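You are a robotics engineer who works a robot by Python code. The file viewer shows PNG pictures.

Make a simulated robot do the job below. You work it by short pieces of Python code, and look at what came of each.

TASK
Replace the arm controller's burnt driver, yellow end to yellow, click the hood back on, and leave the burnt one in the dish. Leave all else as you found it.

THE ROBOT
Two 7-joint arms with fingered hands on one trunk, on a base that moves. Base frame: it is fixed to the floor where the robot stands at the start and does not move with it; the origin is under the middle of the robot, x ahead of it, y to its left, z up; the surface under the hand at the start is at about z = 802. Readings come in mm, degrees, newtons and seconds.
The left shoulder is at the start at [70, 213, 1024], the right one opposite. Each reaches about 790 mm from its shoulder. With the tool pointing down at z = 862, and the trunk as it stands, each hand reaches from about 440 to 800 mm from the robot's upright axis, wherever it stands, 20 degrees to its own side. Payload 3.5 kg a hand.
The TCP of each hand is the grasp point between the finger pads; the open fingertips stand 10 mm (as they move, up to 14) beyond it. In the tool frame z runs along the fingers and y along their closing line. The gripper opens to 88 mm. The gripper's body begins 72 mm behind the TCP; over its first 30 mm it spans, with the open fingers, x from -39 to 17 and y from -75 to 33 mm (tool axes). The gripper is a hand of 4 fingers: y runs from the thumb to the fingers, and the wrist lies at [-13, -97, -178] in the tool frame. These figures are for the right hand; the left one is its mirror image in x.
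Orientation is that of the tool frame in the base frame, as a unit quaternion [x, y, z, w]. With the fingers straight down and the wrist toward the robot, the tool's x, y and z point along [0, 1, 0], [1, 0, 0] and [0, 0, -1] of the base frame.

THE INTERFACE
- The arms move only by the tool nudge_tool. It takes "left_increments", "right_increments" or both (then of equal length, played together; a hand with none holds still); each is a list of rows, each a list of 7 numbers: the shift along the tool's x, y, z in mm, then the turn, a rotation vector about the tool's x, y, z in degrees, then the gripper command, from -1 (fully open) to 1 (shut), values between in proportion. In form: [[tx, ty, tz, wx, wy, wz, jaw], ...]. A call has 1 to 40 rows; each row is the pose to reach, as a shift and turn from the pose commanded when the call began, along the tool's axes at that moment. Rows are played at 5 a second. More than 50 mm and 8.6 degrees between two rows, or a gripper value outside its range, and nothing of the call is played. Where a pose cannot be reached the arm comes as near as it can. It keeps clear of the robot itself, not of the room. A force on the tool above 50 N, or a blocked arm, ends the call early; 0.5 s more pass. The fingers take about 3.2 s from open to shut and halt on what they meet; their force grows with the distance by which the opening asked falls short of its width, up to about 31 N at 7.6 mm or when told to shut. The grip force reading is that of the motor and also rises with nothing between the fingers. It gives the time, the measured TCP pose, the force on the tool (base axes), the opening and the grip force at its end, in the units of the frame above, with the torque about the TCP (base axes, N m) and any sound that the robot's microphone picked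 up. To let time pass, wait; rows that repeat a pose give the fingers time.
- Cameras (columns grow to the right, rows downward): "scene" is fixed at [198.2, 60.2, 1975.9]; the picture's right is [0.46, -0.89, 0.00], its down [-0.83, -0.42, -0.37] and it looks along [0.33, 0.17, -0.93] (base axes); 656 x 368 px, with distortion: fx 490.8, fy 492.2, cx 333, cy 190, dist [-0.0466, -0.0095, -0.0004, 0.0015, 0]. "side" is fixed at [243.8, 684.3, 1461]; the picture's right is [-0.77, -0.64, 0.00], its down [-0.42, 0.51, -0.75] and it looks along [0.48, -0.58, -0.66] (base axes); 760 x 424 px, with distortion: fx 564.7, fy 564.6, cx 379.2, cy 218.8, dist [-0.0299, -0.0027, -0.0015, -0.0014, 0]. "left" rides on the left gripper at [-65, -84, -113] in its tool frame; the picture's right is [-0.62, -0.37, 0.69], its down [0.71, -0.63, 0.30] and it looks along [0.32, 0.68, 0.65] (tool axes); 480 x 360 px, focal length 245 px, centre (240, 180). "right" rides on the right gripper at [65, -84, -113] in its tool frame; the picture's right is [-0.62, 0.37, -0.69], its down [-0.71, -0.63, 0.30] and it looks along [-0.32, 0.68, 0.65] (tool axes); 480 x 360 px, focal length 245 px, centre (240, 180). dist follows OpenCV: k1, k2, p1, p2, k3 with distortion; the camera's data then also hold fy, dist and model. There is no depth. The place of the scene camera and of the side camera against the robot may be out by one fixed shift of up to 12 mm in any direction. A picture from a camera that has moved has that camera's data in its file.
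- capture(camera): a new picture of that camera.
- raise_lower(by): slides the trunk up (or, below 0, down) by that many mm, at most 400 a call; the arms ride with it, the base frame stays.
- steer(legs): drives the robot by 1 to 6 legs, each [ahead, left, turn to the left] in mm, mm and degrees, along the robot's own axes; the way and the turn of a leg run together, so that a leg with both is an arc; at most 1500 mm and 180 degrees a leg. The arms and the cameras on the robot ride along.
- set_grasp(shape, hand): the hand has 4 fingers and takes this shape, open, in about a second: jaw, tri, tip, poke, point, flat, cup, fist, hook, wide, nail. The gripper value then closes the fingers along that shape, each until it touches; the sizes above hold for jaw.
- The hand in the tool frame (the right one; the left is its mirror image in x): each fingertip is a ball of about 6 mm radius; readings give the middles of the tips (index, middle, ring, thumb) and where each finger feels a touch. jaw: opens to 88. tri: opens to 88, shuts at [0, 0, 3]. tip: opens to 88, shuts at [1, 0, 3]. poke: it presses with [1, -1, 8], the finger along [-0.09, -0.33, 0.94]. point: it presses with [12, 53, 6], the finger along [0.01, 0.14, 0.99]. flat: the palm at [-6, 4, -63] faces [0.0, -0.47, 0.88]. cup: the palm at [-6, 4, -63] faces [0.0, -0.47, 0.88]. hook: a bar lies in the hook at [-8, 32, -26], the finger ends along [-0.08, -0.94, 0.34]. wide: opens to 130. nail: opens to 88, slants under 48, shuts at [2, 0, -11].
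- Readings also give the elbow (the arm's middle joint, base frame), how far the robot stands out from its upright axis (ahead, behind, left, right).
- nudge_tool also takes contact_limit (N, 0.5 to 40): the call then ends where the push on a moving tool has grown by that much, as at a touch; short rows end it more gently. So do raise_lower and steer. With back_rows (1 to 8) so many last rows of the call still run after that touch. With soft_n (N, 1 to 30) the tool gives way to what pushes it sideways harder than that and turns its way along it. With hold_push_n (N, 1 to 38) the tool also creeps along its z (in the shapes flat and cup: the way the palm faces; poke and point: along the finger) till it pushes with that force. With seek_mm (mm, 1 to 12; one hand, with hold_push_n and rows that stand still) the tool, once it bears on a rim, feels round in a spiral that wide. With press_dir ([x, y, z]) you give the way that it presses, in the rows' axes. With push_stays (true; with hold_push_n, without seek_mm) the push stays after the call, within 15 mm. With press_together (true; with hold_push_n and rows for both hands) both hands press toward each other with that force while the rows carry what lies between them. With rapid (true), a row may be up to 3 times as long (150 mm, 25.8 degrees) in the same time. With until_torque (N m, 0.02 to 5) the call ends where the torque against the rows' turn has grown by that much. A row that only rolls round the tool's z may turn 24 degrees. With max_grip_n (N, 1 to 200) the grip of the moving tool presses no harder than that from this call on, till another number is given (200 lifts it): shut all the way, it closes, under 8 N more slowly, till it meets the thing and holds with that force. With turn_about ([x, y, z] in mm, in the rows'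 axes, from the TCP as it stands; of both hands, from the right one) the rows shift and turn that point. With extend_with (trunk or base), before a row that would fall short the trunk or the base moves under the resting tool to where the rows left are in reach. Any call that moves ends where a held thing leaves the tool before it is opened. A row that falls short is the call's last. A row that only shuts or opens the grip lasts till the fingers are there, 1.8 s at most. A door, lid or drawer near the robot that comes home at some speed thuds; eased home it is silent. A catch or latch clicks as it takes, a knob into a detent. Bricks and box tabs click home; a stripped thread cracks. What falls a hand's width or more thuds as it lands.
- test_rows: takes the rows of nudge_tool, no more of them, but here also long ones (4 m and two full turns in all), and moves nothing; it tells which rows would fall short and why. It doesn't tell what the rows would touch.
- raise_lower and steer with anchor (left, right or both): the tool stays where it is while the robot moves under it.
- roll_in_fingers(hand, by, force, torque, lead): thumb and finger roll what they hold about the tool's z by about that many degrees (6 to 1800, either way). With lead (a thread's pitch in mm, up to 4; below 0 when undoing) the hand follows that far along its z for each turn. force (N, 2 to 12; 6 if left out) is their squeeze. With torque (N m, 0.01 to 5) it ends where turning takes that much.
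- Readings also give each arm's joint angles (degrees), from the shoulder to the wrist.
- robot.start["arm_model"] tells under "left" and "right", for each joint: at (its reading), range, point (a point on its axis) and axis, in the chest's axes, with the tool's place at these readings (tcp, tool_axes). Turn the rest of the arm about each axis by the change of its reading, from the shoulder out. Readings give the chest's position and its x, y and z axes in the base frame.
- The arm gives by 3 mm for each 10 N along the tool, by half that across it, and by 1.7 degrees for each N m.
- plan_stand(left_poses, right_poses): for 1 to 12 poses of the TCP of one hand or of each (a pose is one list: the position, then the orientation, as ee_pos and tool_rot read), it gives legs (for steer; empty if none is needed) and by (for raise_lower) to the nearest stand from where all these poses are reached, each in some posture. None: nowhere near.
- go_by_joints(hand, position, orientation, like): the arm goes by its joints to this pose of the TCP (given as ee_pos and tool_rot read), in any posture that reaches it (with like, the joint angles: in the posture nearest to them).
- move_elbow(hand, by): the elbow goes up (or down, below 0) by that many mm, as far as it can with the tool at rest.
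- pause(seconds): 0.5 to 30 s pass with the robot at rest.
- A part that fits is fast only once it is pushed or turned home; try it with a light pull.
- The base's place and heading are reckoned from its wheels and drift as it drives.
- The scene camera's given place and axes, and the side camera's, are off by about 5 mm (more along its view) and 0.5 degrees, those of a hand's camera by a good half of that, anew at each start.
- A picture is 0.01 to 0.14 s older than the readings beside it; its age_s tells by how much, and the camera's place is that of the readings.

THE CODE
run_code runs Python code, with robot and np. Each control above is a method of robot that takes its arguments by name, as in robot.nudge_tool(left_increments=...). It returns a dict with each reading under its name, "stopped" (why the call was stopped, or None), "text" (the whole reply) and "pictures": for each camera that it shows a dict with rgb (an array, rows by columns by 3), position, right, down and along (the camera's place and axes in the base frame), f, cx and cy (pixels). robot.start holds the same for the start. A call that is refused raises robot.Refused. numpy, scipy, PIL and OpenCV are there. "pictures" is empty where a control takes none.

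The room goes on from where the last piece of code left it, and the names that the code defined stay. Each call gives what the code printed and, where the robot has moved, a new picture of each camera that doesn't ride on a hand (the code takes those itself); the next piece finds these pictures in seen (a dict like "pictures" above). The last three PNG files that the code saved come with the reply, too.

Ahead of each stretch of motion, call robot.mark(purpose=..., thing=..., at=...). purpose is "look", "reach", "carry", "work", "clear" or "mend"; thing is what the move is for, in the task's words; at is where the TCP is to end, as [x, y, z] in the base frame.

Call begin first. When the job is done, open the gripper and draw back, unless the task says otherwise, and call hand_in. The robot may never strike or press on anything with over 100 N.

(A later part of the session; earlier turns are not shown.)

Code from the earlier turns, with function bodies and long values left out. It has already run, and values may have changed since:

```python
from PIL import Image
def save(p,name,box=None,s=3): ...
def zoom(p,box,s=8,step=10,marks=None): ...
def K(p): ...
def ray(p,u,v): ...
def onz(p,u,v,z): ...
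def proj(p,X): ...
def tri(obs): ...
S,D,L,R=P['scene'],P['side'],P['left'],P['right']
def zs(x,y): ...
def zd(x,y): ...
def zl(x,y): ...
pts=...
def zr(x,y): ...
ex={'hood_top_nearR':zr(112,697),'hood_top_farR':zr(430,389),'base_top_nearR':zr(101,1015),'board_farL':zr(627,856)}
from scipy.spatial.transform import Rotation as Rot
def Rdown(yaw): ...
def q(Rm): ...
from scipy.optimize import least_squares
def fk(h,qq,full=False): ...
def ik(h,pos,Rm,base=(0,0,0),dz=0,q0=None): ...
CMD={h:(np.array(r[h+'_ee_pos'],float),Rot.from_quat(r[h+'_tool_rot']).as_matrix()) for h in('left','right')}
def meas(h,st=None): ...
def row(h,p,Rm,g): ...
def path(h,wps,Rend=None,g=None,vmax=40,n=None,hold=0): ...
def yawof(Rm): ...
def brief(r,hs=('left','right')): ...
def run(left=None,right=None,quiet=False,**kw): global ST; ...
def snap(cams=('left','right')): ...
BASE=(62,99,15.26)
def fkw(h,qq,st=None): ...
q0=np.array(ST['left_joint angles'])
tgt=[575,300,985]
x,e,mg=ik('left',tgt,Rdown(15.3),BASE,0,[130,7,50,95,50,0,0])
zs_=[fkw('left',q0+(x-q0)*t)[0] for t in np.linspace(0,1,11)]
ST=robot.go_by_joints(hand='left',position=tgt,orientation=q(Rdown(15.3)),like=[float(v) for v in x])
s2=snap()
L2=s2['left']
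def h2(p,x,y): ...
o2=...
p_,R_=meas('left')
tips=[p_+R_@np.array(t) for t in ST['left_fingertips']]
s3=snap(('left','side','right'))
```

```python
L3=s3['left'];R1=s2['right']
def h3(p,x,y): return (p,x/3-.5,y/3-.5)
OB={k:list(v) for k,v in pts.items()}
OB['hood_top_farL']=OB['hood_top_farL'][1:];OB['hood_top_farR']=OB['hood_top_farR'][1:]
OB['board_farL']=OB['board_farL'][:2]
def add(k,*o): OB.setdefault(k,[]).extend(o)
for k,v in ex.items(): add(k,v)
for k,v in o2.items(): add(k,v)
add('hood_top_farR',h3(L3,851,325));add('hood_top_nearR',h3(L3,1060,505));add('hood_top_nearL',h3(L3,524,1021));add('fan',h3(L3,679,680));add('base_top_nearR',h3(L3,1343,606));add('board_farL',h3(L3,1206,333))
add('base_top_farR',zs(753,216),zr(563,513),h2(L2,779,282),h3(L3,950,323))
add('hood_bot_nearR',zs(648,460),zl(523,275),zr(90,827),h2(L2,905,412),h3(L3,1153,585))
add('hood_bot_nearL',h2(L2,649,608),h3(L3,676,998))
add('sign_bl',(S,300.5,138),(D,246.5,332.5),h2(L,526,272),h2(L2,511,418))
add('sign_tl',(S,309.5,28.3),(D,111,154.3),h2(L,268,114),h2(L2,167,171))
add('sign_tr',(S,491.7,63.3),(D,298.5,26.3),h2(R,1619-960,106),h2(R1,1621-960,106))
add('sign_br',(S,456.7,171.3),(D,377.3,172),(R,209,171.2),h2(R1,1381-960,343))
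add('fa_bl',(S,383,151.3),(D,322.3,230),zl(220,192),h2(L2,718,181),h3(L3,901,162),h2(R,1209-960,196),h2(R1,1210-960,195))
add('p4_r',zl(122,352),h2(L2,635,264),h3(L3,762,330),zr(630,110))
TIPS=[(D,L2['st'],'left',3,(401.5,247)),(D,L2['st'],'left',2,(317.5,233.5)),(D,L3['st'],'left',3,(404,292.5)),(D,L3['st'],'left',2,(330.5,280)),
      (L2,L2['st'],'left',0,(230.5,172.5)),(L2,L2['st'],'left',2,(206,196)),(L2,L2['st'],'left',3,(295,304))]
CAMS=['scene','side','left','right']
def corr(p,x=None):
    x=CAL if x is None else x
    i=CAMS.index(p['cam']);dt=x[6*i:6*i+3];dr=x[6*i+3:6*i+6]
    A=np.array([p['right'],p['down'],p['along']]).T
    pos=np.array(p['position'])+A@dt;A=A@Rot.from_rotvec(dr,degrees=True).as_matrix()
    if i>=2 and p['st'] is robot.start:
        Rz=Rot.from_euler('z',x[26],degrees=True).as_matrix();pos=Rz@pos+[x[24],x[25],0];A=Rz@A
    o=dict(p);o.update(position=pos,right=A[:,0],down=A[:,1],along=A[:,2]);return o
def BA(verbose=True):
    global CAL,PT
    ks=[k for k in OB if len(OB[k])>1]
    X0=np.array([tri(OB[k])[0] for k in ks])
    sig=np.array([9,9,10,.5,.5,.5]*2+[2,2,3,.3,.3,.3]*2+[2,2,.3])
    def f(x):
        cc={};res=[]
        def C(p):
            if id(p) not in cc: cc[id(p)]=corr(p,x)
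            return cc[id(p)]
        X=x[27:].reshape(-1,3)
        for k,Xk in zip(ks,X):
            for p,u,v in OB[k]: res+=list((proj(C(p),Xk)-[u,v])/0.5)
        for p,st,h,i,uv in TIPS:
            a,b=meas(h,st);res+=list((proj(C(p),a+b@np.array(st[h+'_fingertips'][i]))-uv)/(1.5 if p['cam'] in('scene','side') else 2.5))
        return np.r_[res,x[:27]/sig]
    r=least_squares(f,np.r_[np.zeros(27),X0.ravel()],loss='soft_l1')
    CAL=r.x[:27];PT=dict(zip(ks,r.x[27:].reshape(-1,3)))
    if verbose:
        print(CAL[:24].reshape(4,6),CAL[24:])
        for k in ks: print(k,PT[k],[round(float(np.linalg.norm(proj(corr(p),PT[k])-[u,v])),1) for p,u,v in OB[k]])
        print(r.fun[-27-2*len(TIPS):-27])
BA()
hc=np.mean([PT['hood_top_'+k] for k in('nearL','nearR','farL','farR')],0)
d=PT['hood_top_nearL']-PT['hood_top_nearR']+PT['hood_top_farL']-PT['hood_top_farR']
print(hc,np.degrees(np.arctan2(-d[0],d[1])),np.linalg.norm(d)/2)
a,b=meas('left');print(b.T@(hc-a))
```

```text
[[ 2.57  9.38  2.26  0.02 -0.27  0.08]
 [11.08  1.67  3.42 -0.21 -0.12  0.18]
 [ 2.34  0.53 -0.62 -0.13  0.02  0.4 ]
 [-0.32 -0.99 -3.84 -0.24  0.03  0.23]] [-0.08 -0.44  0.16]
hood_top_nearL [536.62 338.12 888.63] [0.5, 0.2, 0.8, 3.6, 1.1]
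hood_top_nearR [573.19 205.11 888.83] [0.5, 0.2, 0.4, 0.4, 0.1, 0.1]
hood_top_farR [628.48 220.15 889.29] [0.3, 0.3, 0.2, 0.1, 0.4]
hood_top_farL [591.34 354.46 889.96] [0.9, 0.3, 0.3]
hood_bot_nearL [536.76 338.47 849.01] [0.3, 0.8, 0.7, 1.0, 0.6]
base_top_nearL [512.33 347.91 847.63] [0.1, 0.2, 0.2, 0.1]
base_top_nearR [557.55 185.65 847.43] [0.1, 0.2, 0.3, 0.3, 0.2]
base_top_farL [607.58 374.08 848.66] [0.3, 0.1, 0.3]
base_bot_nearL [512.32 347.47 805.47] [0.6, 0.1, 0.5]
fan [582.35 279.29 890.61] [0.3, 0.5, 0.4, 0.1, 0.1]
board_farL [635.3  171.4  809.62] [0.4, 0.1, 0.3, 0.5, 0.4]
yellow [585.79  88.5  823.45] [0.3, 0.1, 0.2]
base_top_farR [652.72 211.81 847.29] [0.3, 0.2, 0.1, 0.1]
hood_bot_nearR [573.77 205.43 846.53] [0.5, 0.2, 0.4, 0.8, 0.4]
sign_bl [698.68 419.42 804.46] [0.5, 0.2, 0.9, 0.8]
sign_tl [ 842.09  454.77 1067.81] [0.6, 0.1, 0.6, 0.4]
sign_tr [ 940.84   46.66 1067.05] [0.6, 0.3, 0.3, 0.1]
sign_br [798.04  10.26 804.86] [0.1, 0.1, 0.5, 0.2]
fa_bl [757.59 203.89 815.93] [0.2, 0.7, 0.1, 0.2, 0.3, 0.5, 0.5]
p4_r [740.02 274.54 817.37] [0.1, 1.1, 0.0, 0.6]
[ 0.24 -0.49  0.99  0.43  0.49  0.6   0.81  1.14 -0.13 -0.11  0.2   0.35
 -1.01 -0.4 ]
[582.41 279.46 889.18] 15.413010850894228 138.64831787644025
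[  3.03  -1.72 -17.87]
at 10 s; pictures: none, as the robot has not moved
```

```python
robot.mark(purpose="reach",thing="hood",at=[584,275.6,872])
r=run(left=[[0,-1.5,0,0,0,0,-0.6],[0,-1.5,0,0,0,0,1],[0,-1.5,0,0,0,0,1],[0,-1.5,0,0,0,0,1]],max_grip_n=25)
s4=snap(('left','side','right'))
save(s4['left'],'a.png',None,3)
```

```text
t 12.0 stopped None
   left_ee_pos: [584.1, 274.9, 871.5]
   left_tool_rot: [0.608, 0.794, 0.0, -0.002]
   left_contact_force: [-1.3, -0.3, 0.5]
   left_mean force: [-1.08, -0.43, 0.33]
   left_torque: [0.01, 0.03, -0.07]
   left_finger_gap: 50.3
   left_grip_force: 25.1
   left_shape: jaw
   left_fingertips: [[-5.1, 31.3, 2.9], [8.5, 30.2, 3.2], [23.9, 32.2, 0.3], [-0.4, -34.3, 3.2]]
   left_touch: [[-4.9, 28.5, 3.3], [9.1, 27.3, 3.0], [22.8, 27.6, 0.5], [0.1, -29.7, 3.4]]
   left_joint angles: [132.0, 4.6, 49.6, 98.1, 49.9, 0.4, 1.3]
   left joints allow a turn about the tool's z of: [150.0, -50.0]
  cmd left [584.05 275.6  872.  ] 15.4 meas yaw 15.11 z axis [ -0.18   0.14 -57.3 ]
at 12 s; pictures: scene, side, a.png
```

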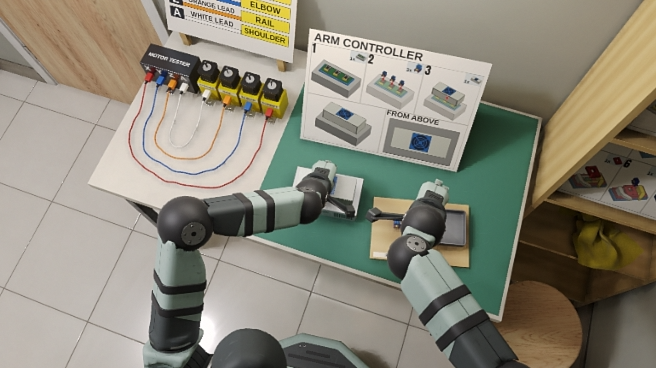

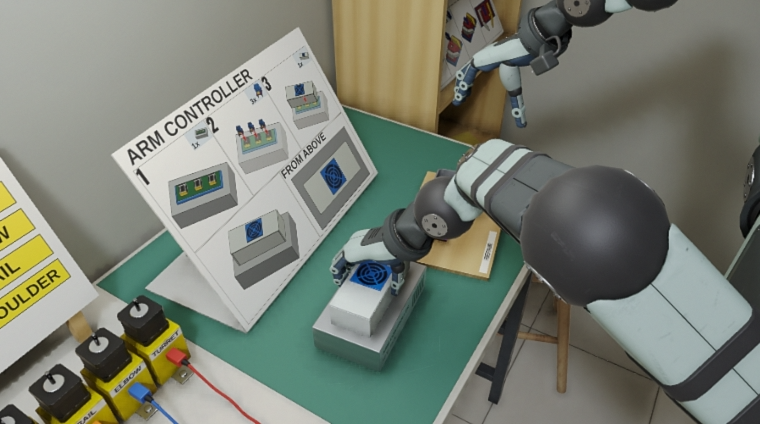

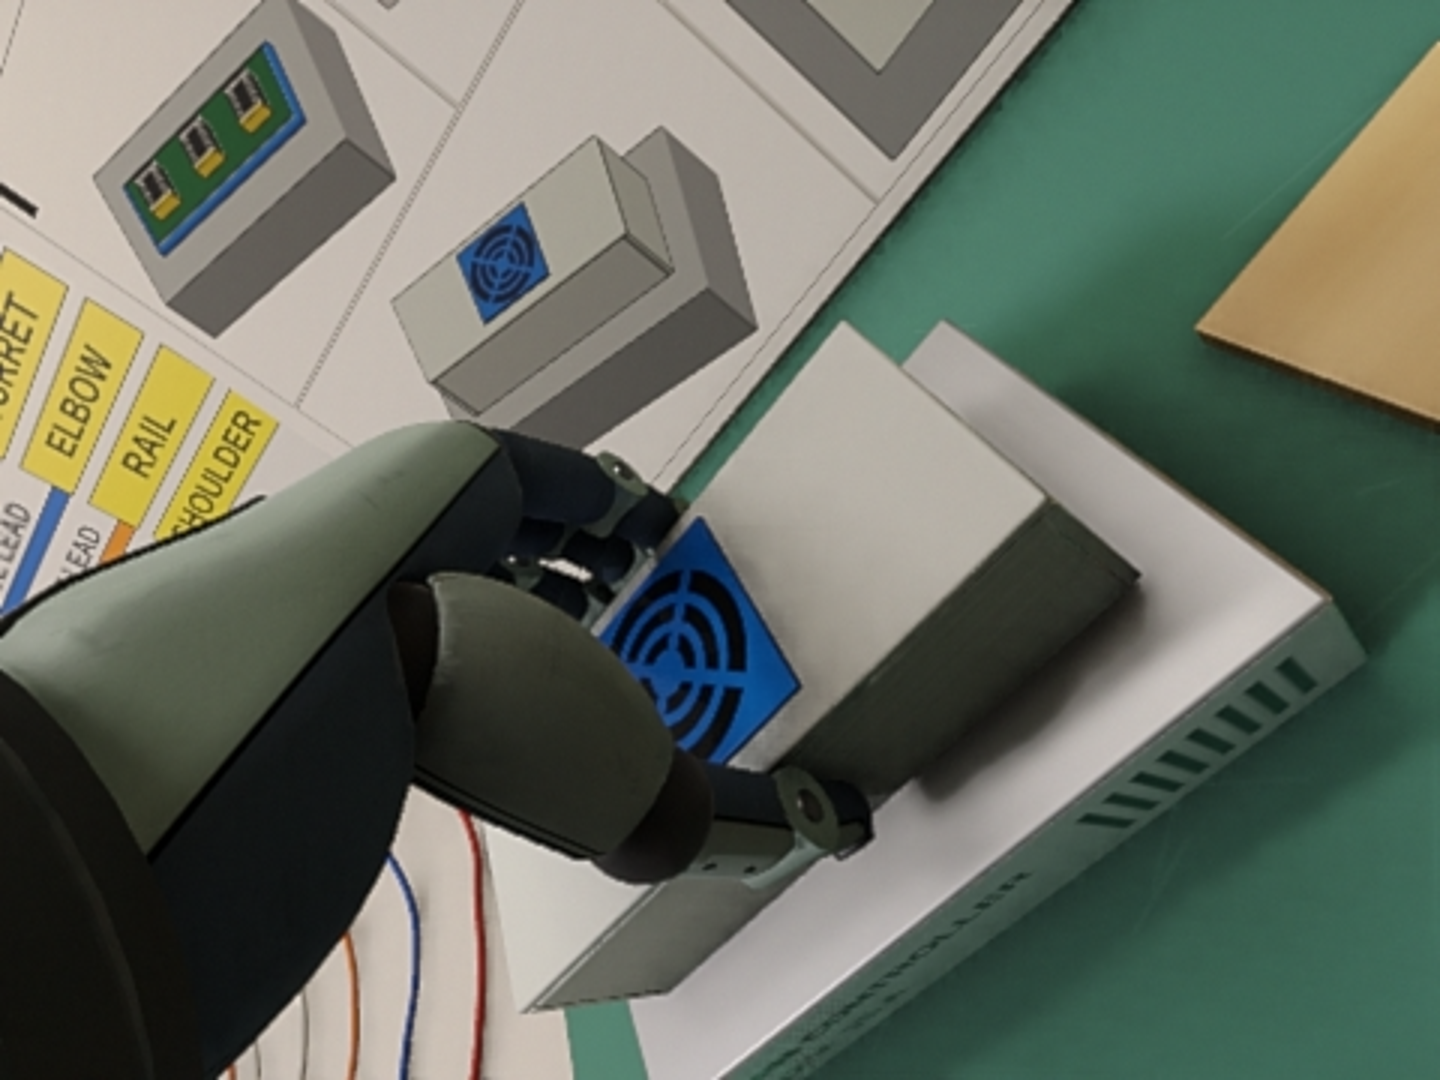

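```python
HOOD_CMD=CMD['left'];HOOD_MEAS=meas('left')
robot.mark(purpose="work",thing="hood",at=[584,275.6,884])
r=run(left=[[0,0,-z,0,0,0,1] for z in (1,2.5,4,6,8,10,12)],contact_limit=25)
s5=snap(('left','side','right'))
save(s5['left'],'a.png',None,3)
zoom(s5['side'],(290,200,450,380),6).save('b.png')
```

```text
t 13.9 stopped None
   left_ee_pos: [585.8, 274.9, 884.2]
   left_tool_rot: [0.606, 0.795, 0.003, 0.0]
   left_contact_force: [0.4, 0.2, -0.7]
   left_torque: [0.0, 0.01, 0.0]
   left_finger_gap: 47.1
   left_grip_force: 25.0
   left_shape: jaw
   left_fingertips: [[-5.1, 31.3, 2.9], [10.2, 30.5, 3.3], [23.8, 31.0, 0.4], [-0.5, -32.7, 3.5]]
   left_touch: [[-5.3, 28.3, 2.6], [8.7, 28.4, 2.3], [23.4, 28.5, 0.6], [-1.5, -29.7, 2.7]]
   left_joint angles: [133.4, 4.9, 50.1, 97.8, 50.4, -1.1, 1.0]
   left joints allow a turn about the tool's z of: [150.0, -50.0]
   heard: pop
  cmd left [584.05 275.6  884.  ] 15.4 meas yaw 15.37 z axis [  0.21   0.27 -57.3 ]
at 14 s; pictures: scene, side, a.png, b.png
```

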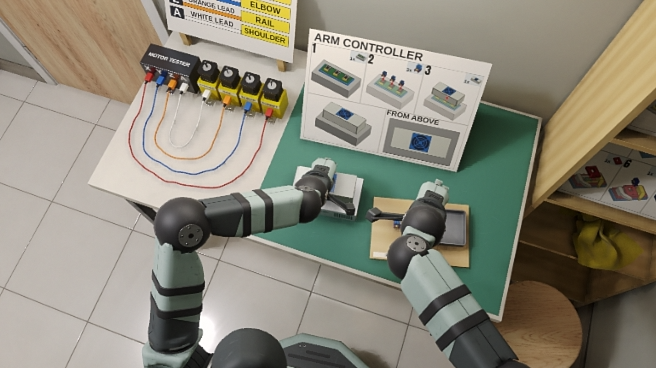

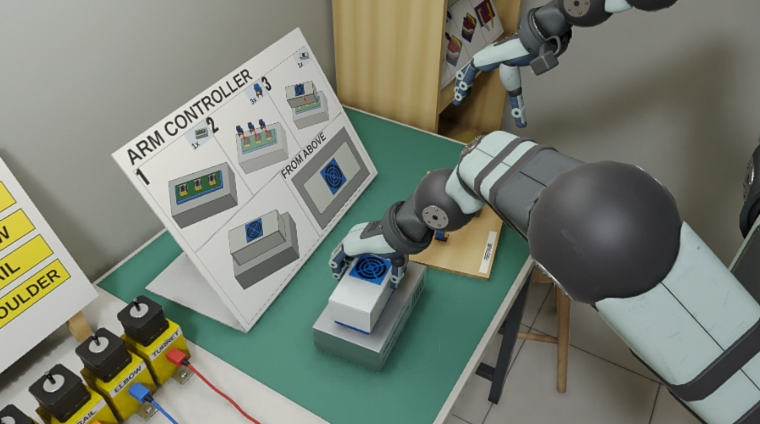

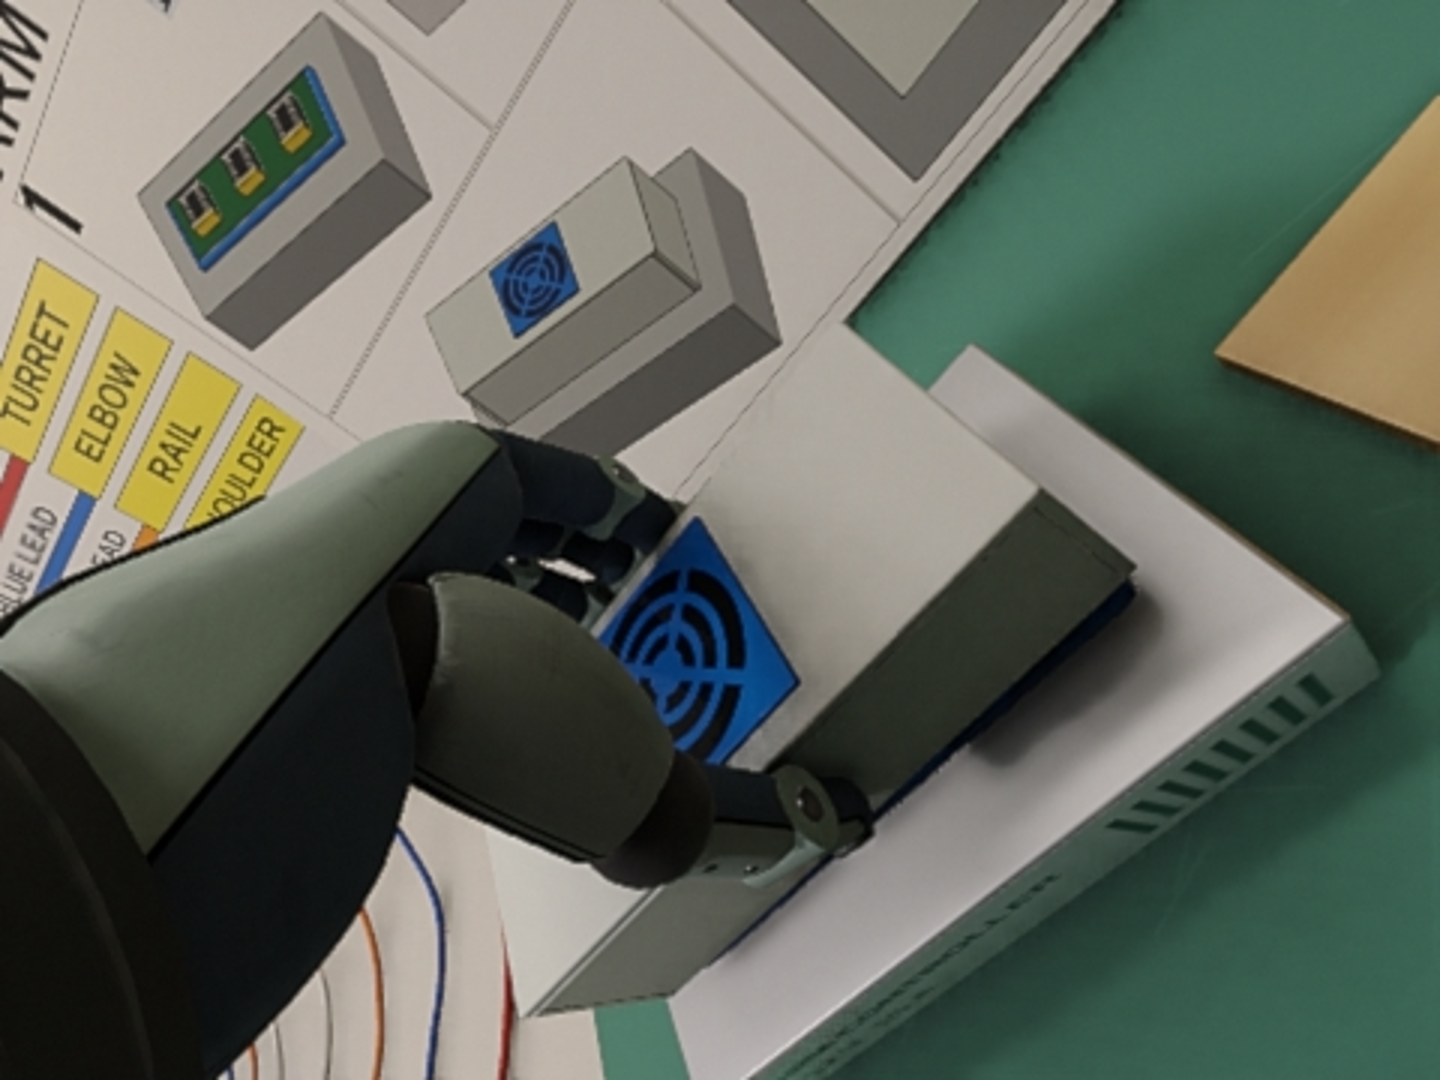

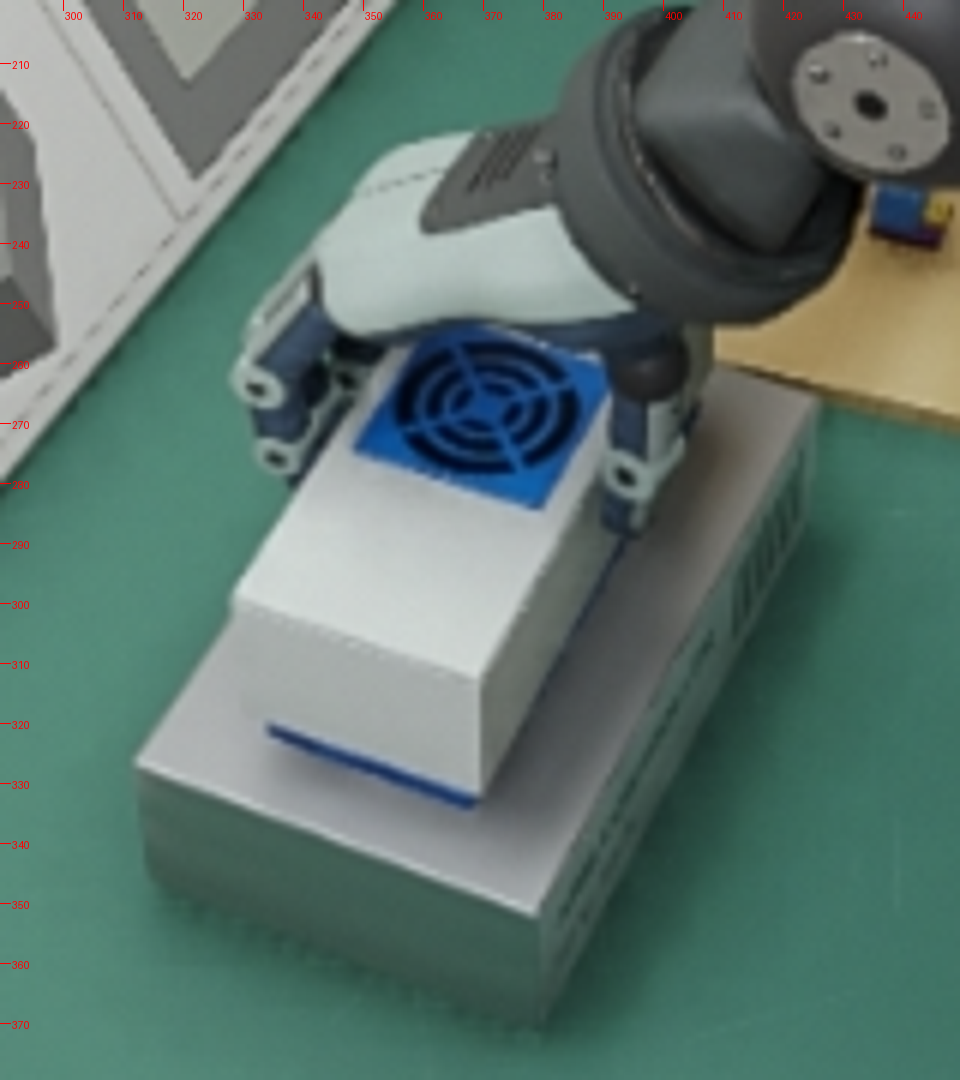

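```python
U=np.array([np.cos(np.radians(15.4)),np.sin(np.radians(15.4)),0]);V=np.array([-U[1],U[0],0]);Z=np.array([0,0,1.])
HC=np.array([582.4,279.5,0])
def W(u,v,z): return HC+u*U+v*V+z*Z
park=W(-70,265,925)
p0=CMD['left'][0]
rows=path('left',[p0+[0,0,20],p0+[0,0,42],W(-15,50,940),park],vmax=36)
t=robot.test_rows(left_increments=rows);print(len(rows),t['text'],park)
if 'short' not in t['text']:
    robot.mark(purpose="carry",thing="hood",at=[float(v) for v in park])
    r=run(left=rows)
    s6=snap(('left','side','right','scene'))
    save(s6['left'],'a.png',None,2)
    zoom(s6['side'],(300,240,440,380),8).save('b.png')
    zoom(s6['scene'],(280,155,370,230),12).save('c.png')
```

```text
15 every row is in reach
left fingertips at the last pose, as now bent (base frame): [[476.0, 520.0, 922.0], [472.0, 534.0, 922.0], [468.0, 547.0, 925.0], [413.0, 507.0, 922.0]] [444.54 516.4  925.  ]
t 17.8 stopped None
   left_ee_pos: [445.2, 516.2, 924.7]
   left_tool_rot: [0.606, 0.795, 0.001, 0.0]
   left_contact_force: [-0.3, -0.5, -1.2]
   left_torque: [0.01, 0.0, -0.01]
   left_finger_gap: 46.0
   left_grip_force: 24.8
   left_shape: jaw
   left_fingertips: [[-5.1, 31.3, 2.9], [10.2, 30.5, 3.3], [22.8, 32.5, -0.4], [-0.2, -33.3, 2.5]]
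   left_touch: [[-4.8, 28.2, 2.8], [8.1, 27.6, 2.8], [23.2, 27.7, 0.1], [0.5, -29.4, 2.4]]
   left_joint angles: [159.4, 54.6, 31.5, 120.2, 54.5, -1.0, -33.6]
   left joints allow a turn about the tool's z of: [220.0, -240.0]
  cmd left [444.54 516.4  925.  ] 15.4 meas yaw 15.37 z axis [  0.07   0.09 -57.3 ]
at 18 s; pictures: scene, side, a.png, b.png, c.png
```

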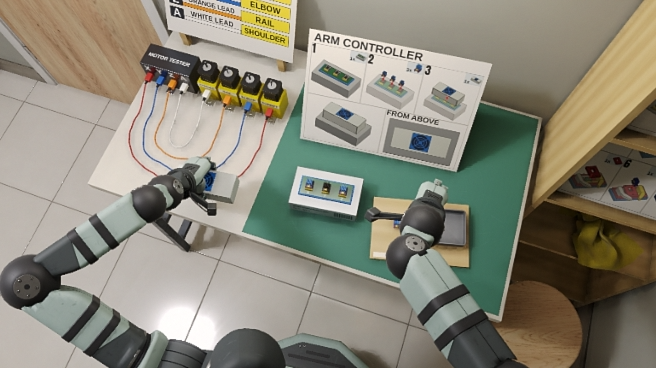

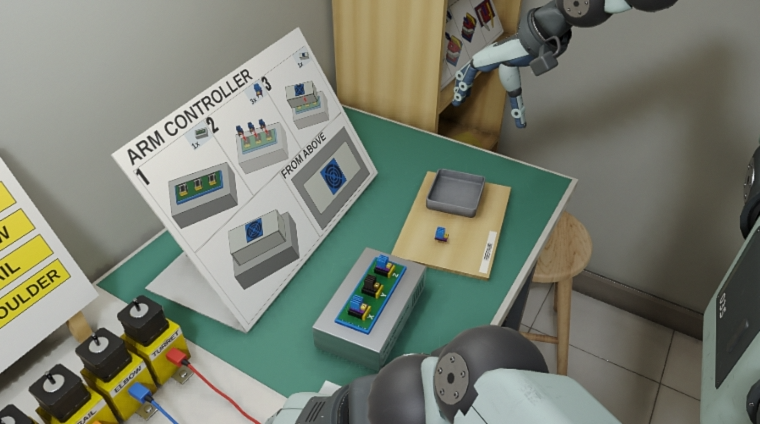

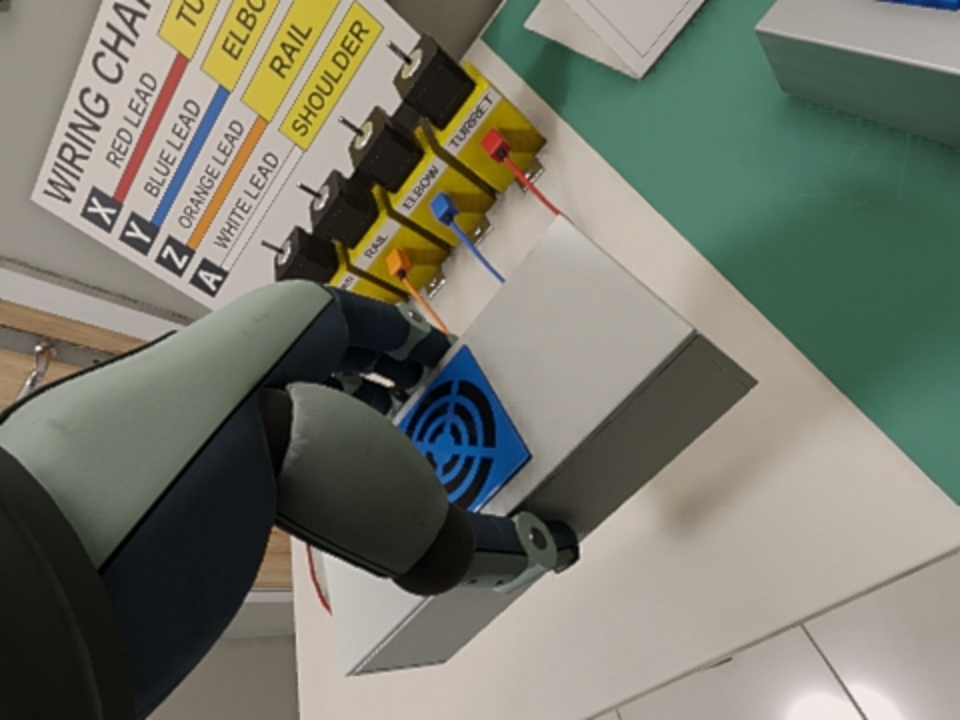

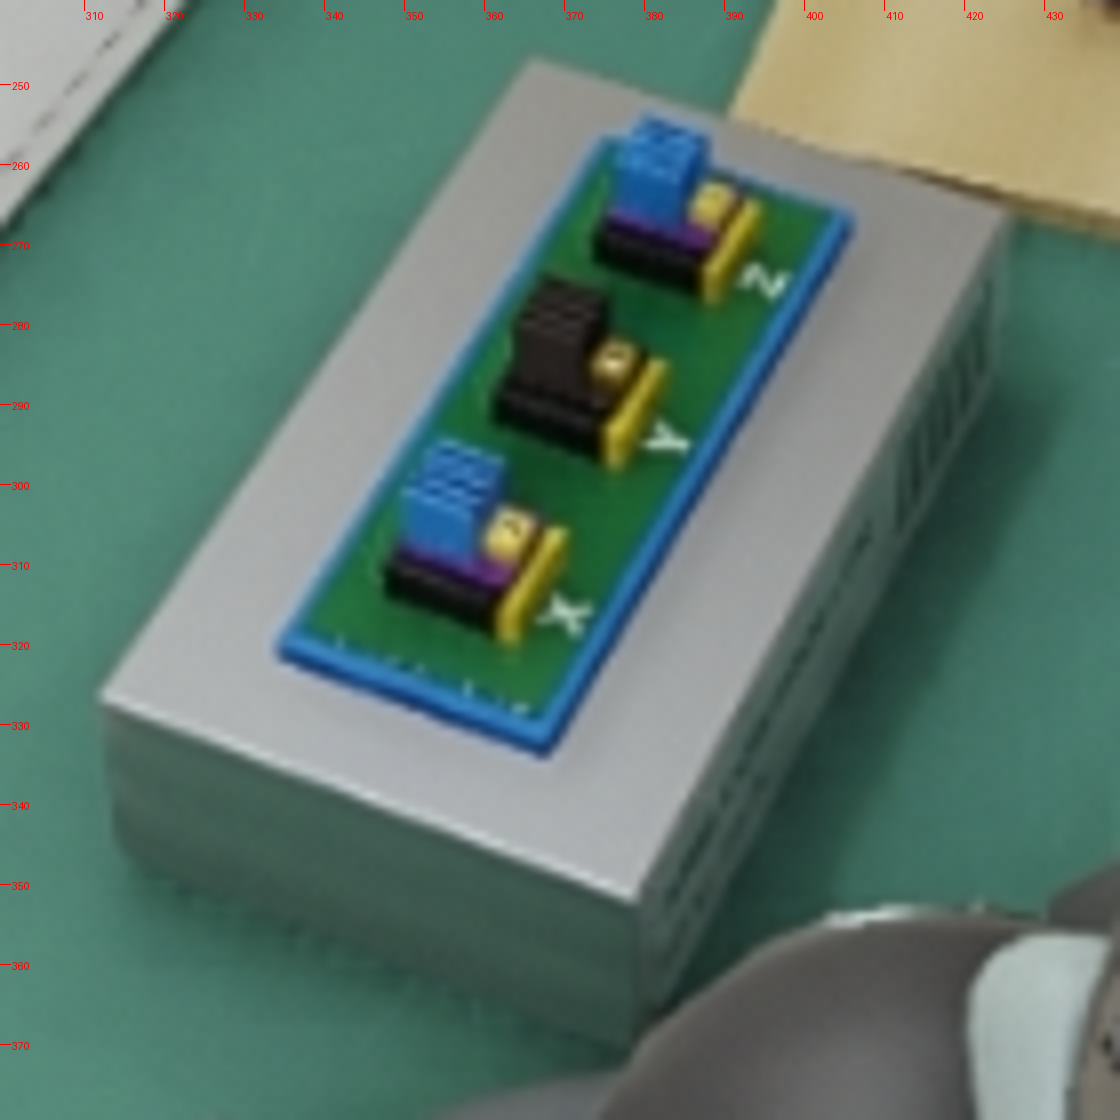

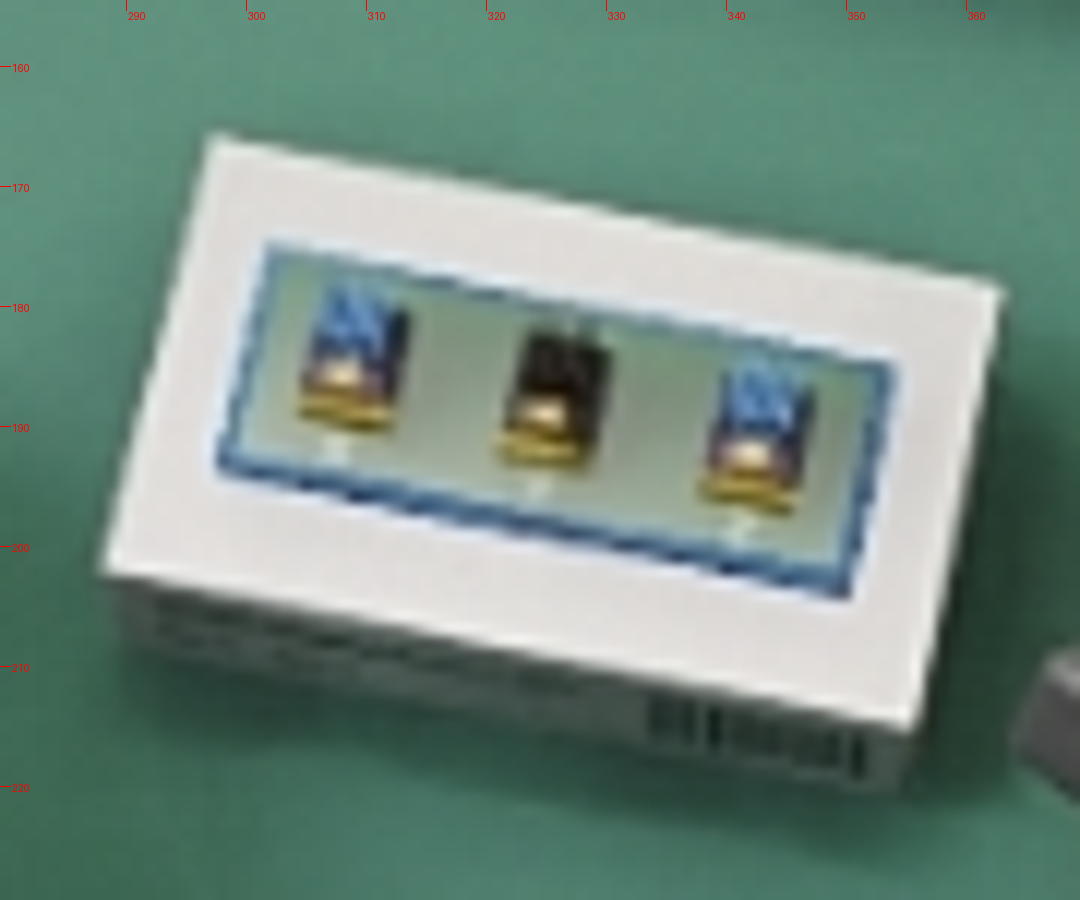

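```python
D6,S6=s6['side'],s6['scene']
def d8(x,y): return (D,300+x/8-.5,240+y/8-.5)
def s12(x,y): return (S,280+x/12-.5,155+y/12-.5)
def ctri(obs): return tri([(corr(p),u,v) for p,u,v in obs])
def uv(X): return np.array([(X-HC)@U,(X-HC)@V,X[2]])
add('potX',d8(512,526),s12(342,372));add('potY',d8(614,355),s12(543,410));add('potZ',d8(713,196),s12(750,450))
add('rim_nearL',d8(545,742),s12(216,462));add('rim_nearR',d8(855,211),s12(852,590));add('rim_farL',d8(275,646),s12(266,240));add('rim_farR',d8(600,137),s12(900,362))
add('base_top_farR',d8(532,57))
for k in ['potX','potY','potZ','rim_nearL','rim_nearR','rim_farL','rim_farR']:
    X,e=ctri(OB[k]);print(k,uv(X),e)
def onv(p,u,v,vv):
    o,d=ray(corr(p),u,v);return o+d*(vv-(o-HC)@V)/(d@V)
for n,xy in dict(hs_top_farL=(404,484),hs_top_nearL=(478,507),hs_bot_farL=(405,541),hs_bot_nearL=(478,565)).items(): print(n,uv(onv(*d8(*xy),46)))
for n,xy in dict(pcb_farL=(385,562),pcb_nearL=(500,596),sock_bot_far=(385,597)).items(): print(n,uv(onv(*d8(*xy),48)))
for pos,yaw in [(W(0,0,872),105),(W(0,0,930),105),([595,92,830],112),([640,-20,830],105),([640,-20,830],112),(W(0,0,872),15)]:
    print(pos,yaw,ik('right',pos,Rdown(yaw),BASE))
def avg(c,n=8):
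    ps=[robot.capture(camera=c)['pictures'][c] for i in range(n)]
    p=dict(ps[0]);p['rgb']=np.mean([np.array(x['rgb'],float) for x in ps],0);p['cam']=c
    p['st']={k:v for k,v in ST.items() if k not in('pictures','text')};return p
Da=avg('side');Ra=avg('right')
a=zoom(Da,(340,268,392,326),16);b=zoom(Da,(425,220,457,249),32)
def cat(*ims):
    im=Image.new('RGB',(sum(i.width for i in ims),max(i.height for i in ims)));x=0
    for i in ims: im.paste(i,(x,0));x+=i.width
    return im
cat(a,b).save('a.png')
cat(zoom(s5['left'],(45,15,125,95),10),zoom(Da,(230,75,290,175),8)).save('b.png')
```

```text
potX [ -7.66  42.55 874.65] [0.1, 0.1]
potY [ -7.45   1.19 874.68] [0.0, 0.0]
potZ [ -7.39 -41.14 873.99] [0.1, 0.1]
rim_nearL [-24.31  66.28 854.  ] [0.3, 0.3]
rim_nearR [-25.2  -65.96 854.03] [0.1, 0.1]
rim_farL [ 25.31  67.33 854.69] [0.4, 0.4]
rim_farR [ 26.5  -66.04 851.87] [0.1, 0.1]
hs_top_farL [ 10.34  46.   880.3 ]
hs_top_nearL [ -3.32  46.   881.09]
hs_bot_farL [ 10.79  46.   865.37]
hs_bot_nearL [ -2.86  46.   865.9 ]
pcb_farL [ 13.77  48.   860.59]
pcb_nearL [ -7.81  48.   862.52]
sock_bot_far [ 14.21  48.   851.05]
[582.4 279.5 872. ] 105 (array([115.18,   8.58,  55.95,  68.46,  24.79, -45.21, -91.02]), np.float64(0.00025448995975807704), np.float64(31.57814059329415))
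[582.4 279.5 930. ] 105 (array([120.92,   7.65,  56.54,  65.53,  26.36, -51.84, -88.66]), np.float64(0.0003059232510841998), np.float64(30.64851962219676))
[595, 92, 830] 112 (array([127.91,  23.46,  18.75,  86.95, -11.23, -50.77, -92.88]), np.float64(0.0001659856509551457), np.float64(42.086539035232576))
[640, -20, 830] 105 (array([126.97,  27.6 ,  -1.67,  75.55, -37.1 , -57.  , -81.52]), np.float64(0.00017098042550376378), np.float64(43.03123835127556))
[640, -20, 830] 112 (array([124.26,  27.76,   0.82,  71.21, -38.37, -63.02, -84.63]), np.float64(0.00013104591047211138), np.float64(45.63045484454338))
[582.4 279.5 872. ] 15 (array([126.35,  -5.02,  57.68,  85.86,  57.98,  -1.7 ,   1.67]), np.float64(0.0008960518778393519), np.float64(17.983227734501924))
at 18 s; pictures: a.png, b.png
```

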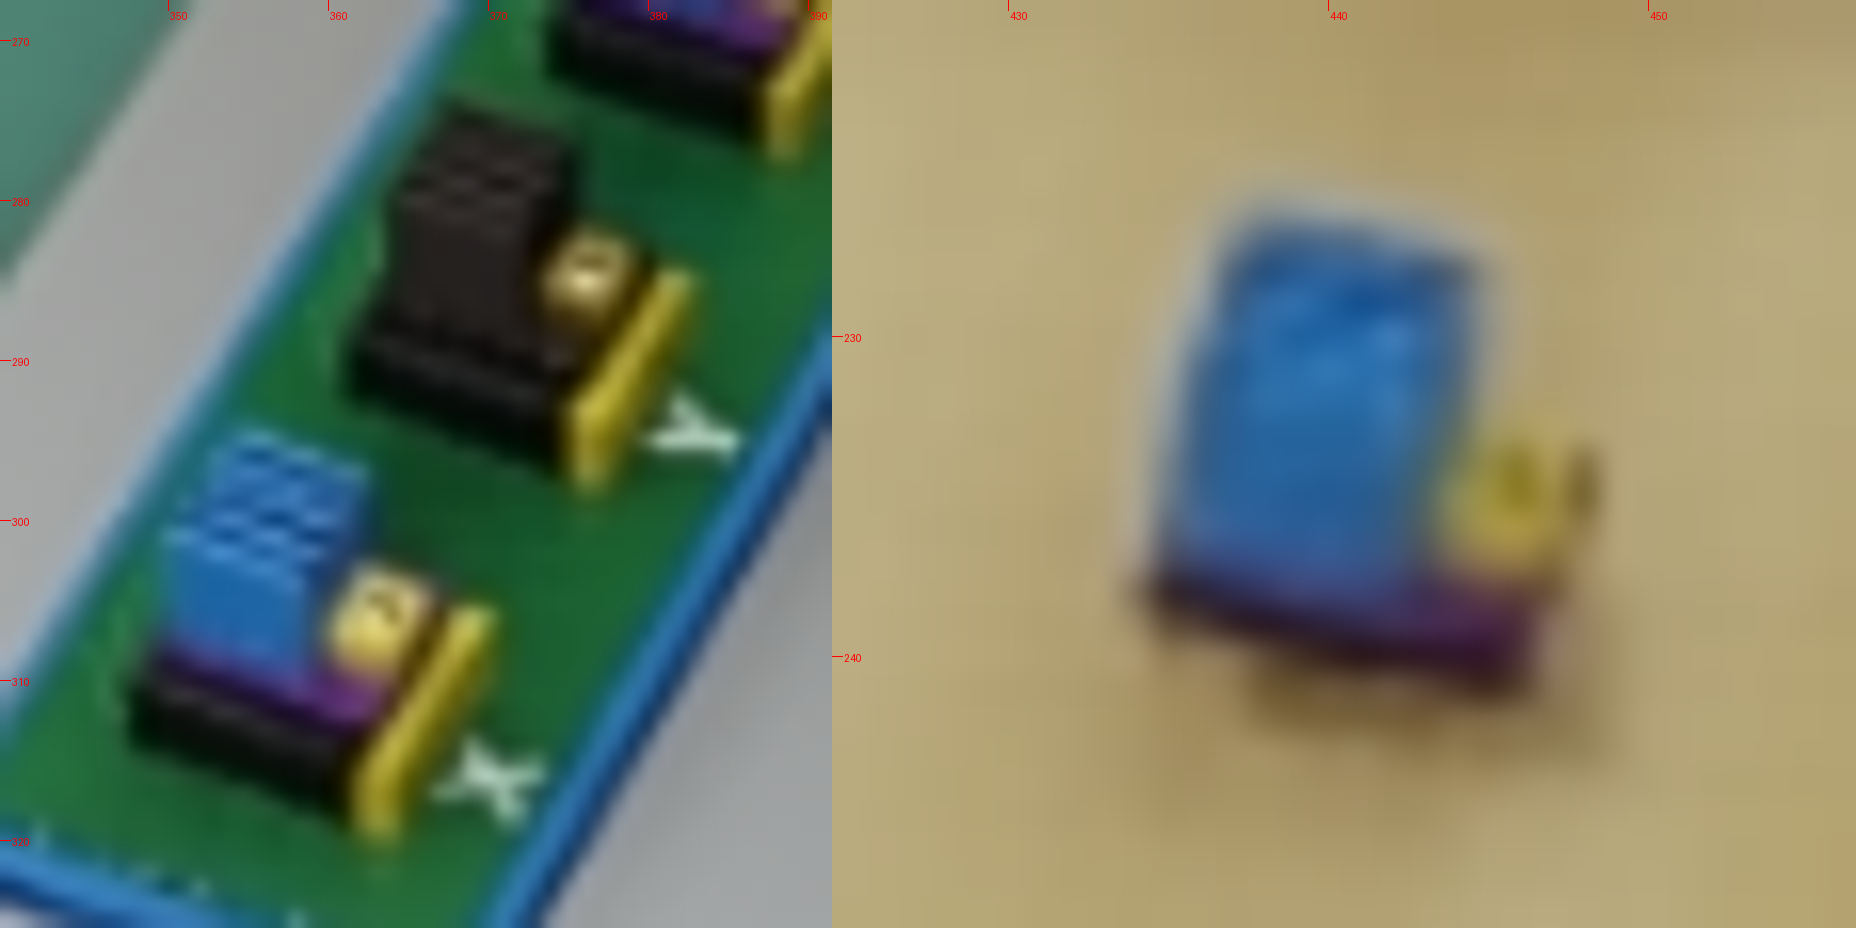

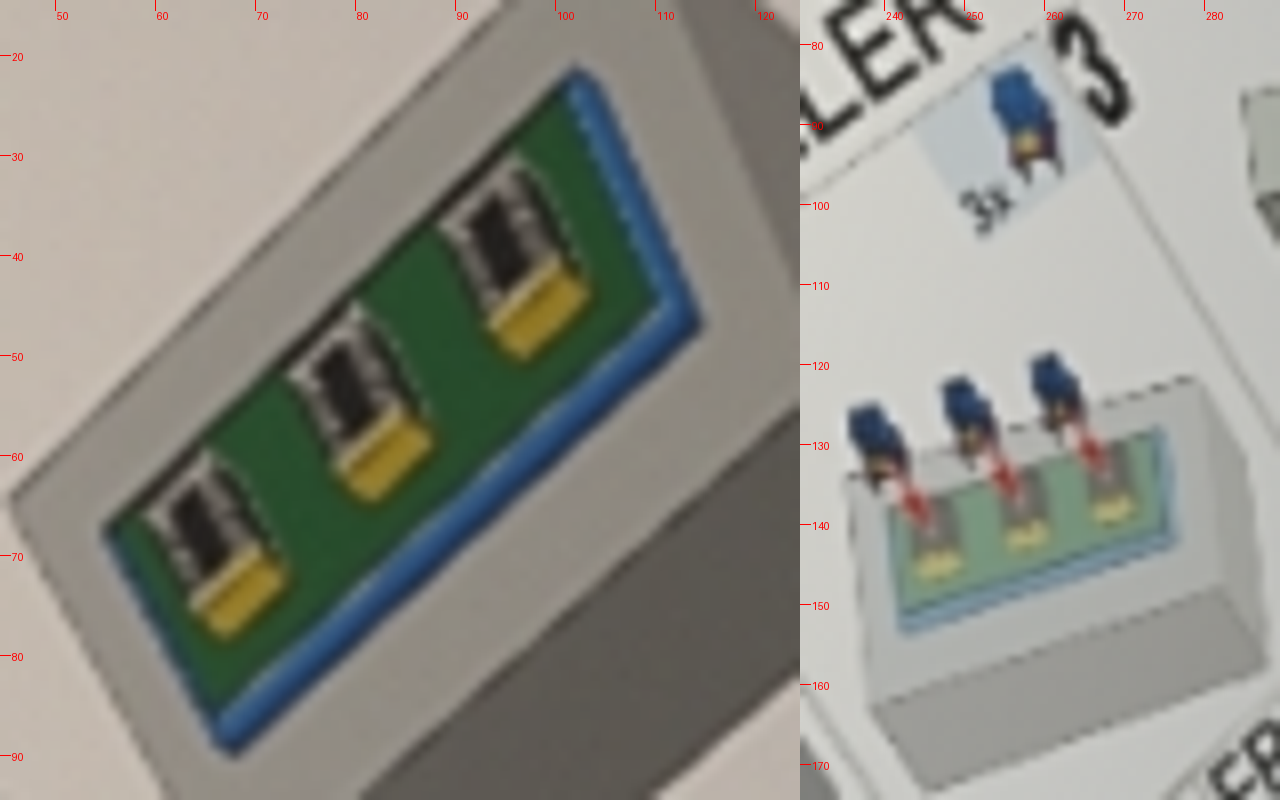

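```python
tgt=W(0,-8,935)
robot.mark(purpose="reach",thing="burnt driver",at=[float(v) for v in tgt])
rows=path('right',[W(-20,-60,975),tgt],Rdown(105.4),g=0.38,vmax=36)
t=robot.test_rows(right_increments=rows);print(len(rows),t['text'])
if 'short' not in t['text']:
    ST=robot.set_grasp(shape='tip',hand='right');brief(ST,('right',))
    r=run(right=rows)
    R7=avg('right',4);D7=avg('side',2);S7=avg('scene',2)
    save(R7,'a.png',None,3)
    zoom(D7,(310,180,450,340),6).save('b.png')
```

```text
24 every row is in reach
right fingertips at the last pose, as now bent (base frame): [[565.0, 316.0, 934.0], [579.0, 321.0, 933.0], [592.0, 325.0, 936.0], [596.0, 222.0, 935.0]]
t 18.7 stopped None
   right_ee_pos: [559.3, 53.4, 1052.2]
   right_tool_rot: [0.704, 0.71, -0.002, -0.002]
   right_contact_force: [1.0, 0.2, -0.4]
   right_torque: [-0.02, 0.0, -0.02]
   right_finger_gap: 88.0
   right_grip_force: 0.1
   right_shape: tip
   right_fingertips: [[0.4, 48.5, 2.5], [-6.7, -2.5, -38.2], [-21.8, -6.0, -40.5], [0.2, -50.7, 1.6]]
   right_joint angles: [169.9, 19.9, 39.2, 111.8, 55.4, -25.7, 1.5]
t 24.4 stopped None
   right_ee_pos: [583.2, 270.9, 937.2]
   right_tool_rot: [-0.133, 0.991, -0.001, 0.0]
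   right_contact_force: [-0.6, 0.0, 0.6]
   right_torque: [-0.02, 0.0, -0.01]
   right_finger_gap: 26.1
   right_grip_force: 0.1
   right_shape: tip
   right_fingertips: [[-0.4, 18.7, 3.2], [-7.2, -3.4, -39.3], [-21.1, -6.4, -47.4], [0.7, -20.0, 2.3]]
   right_joint angles: [125.6, 8.3, 47.8, 69.6, 12.3, -53.1, -79.3]
   right joints allow a turn about the tool's z of: [110.0, -40.0]
  cmd right [584.52 271.79 935.  ] 105.4 meas yaw 105.29 z axis [  0.02  -0.11 -57.3 ]
at 24 s; pictures: scene, side, a.png, b.png
```

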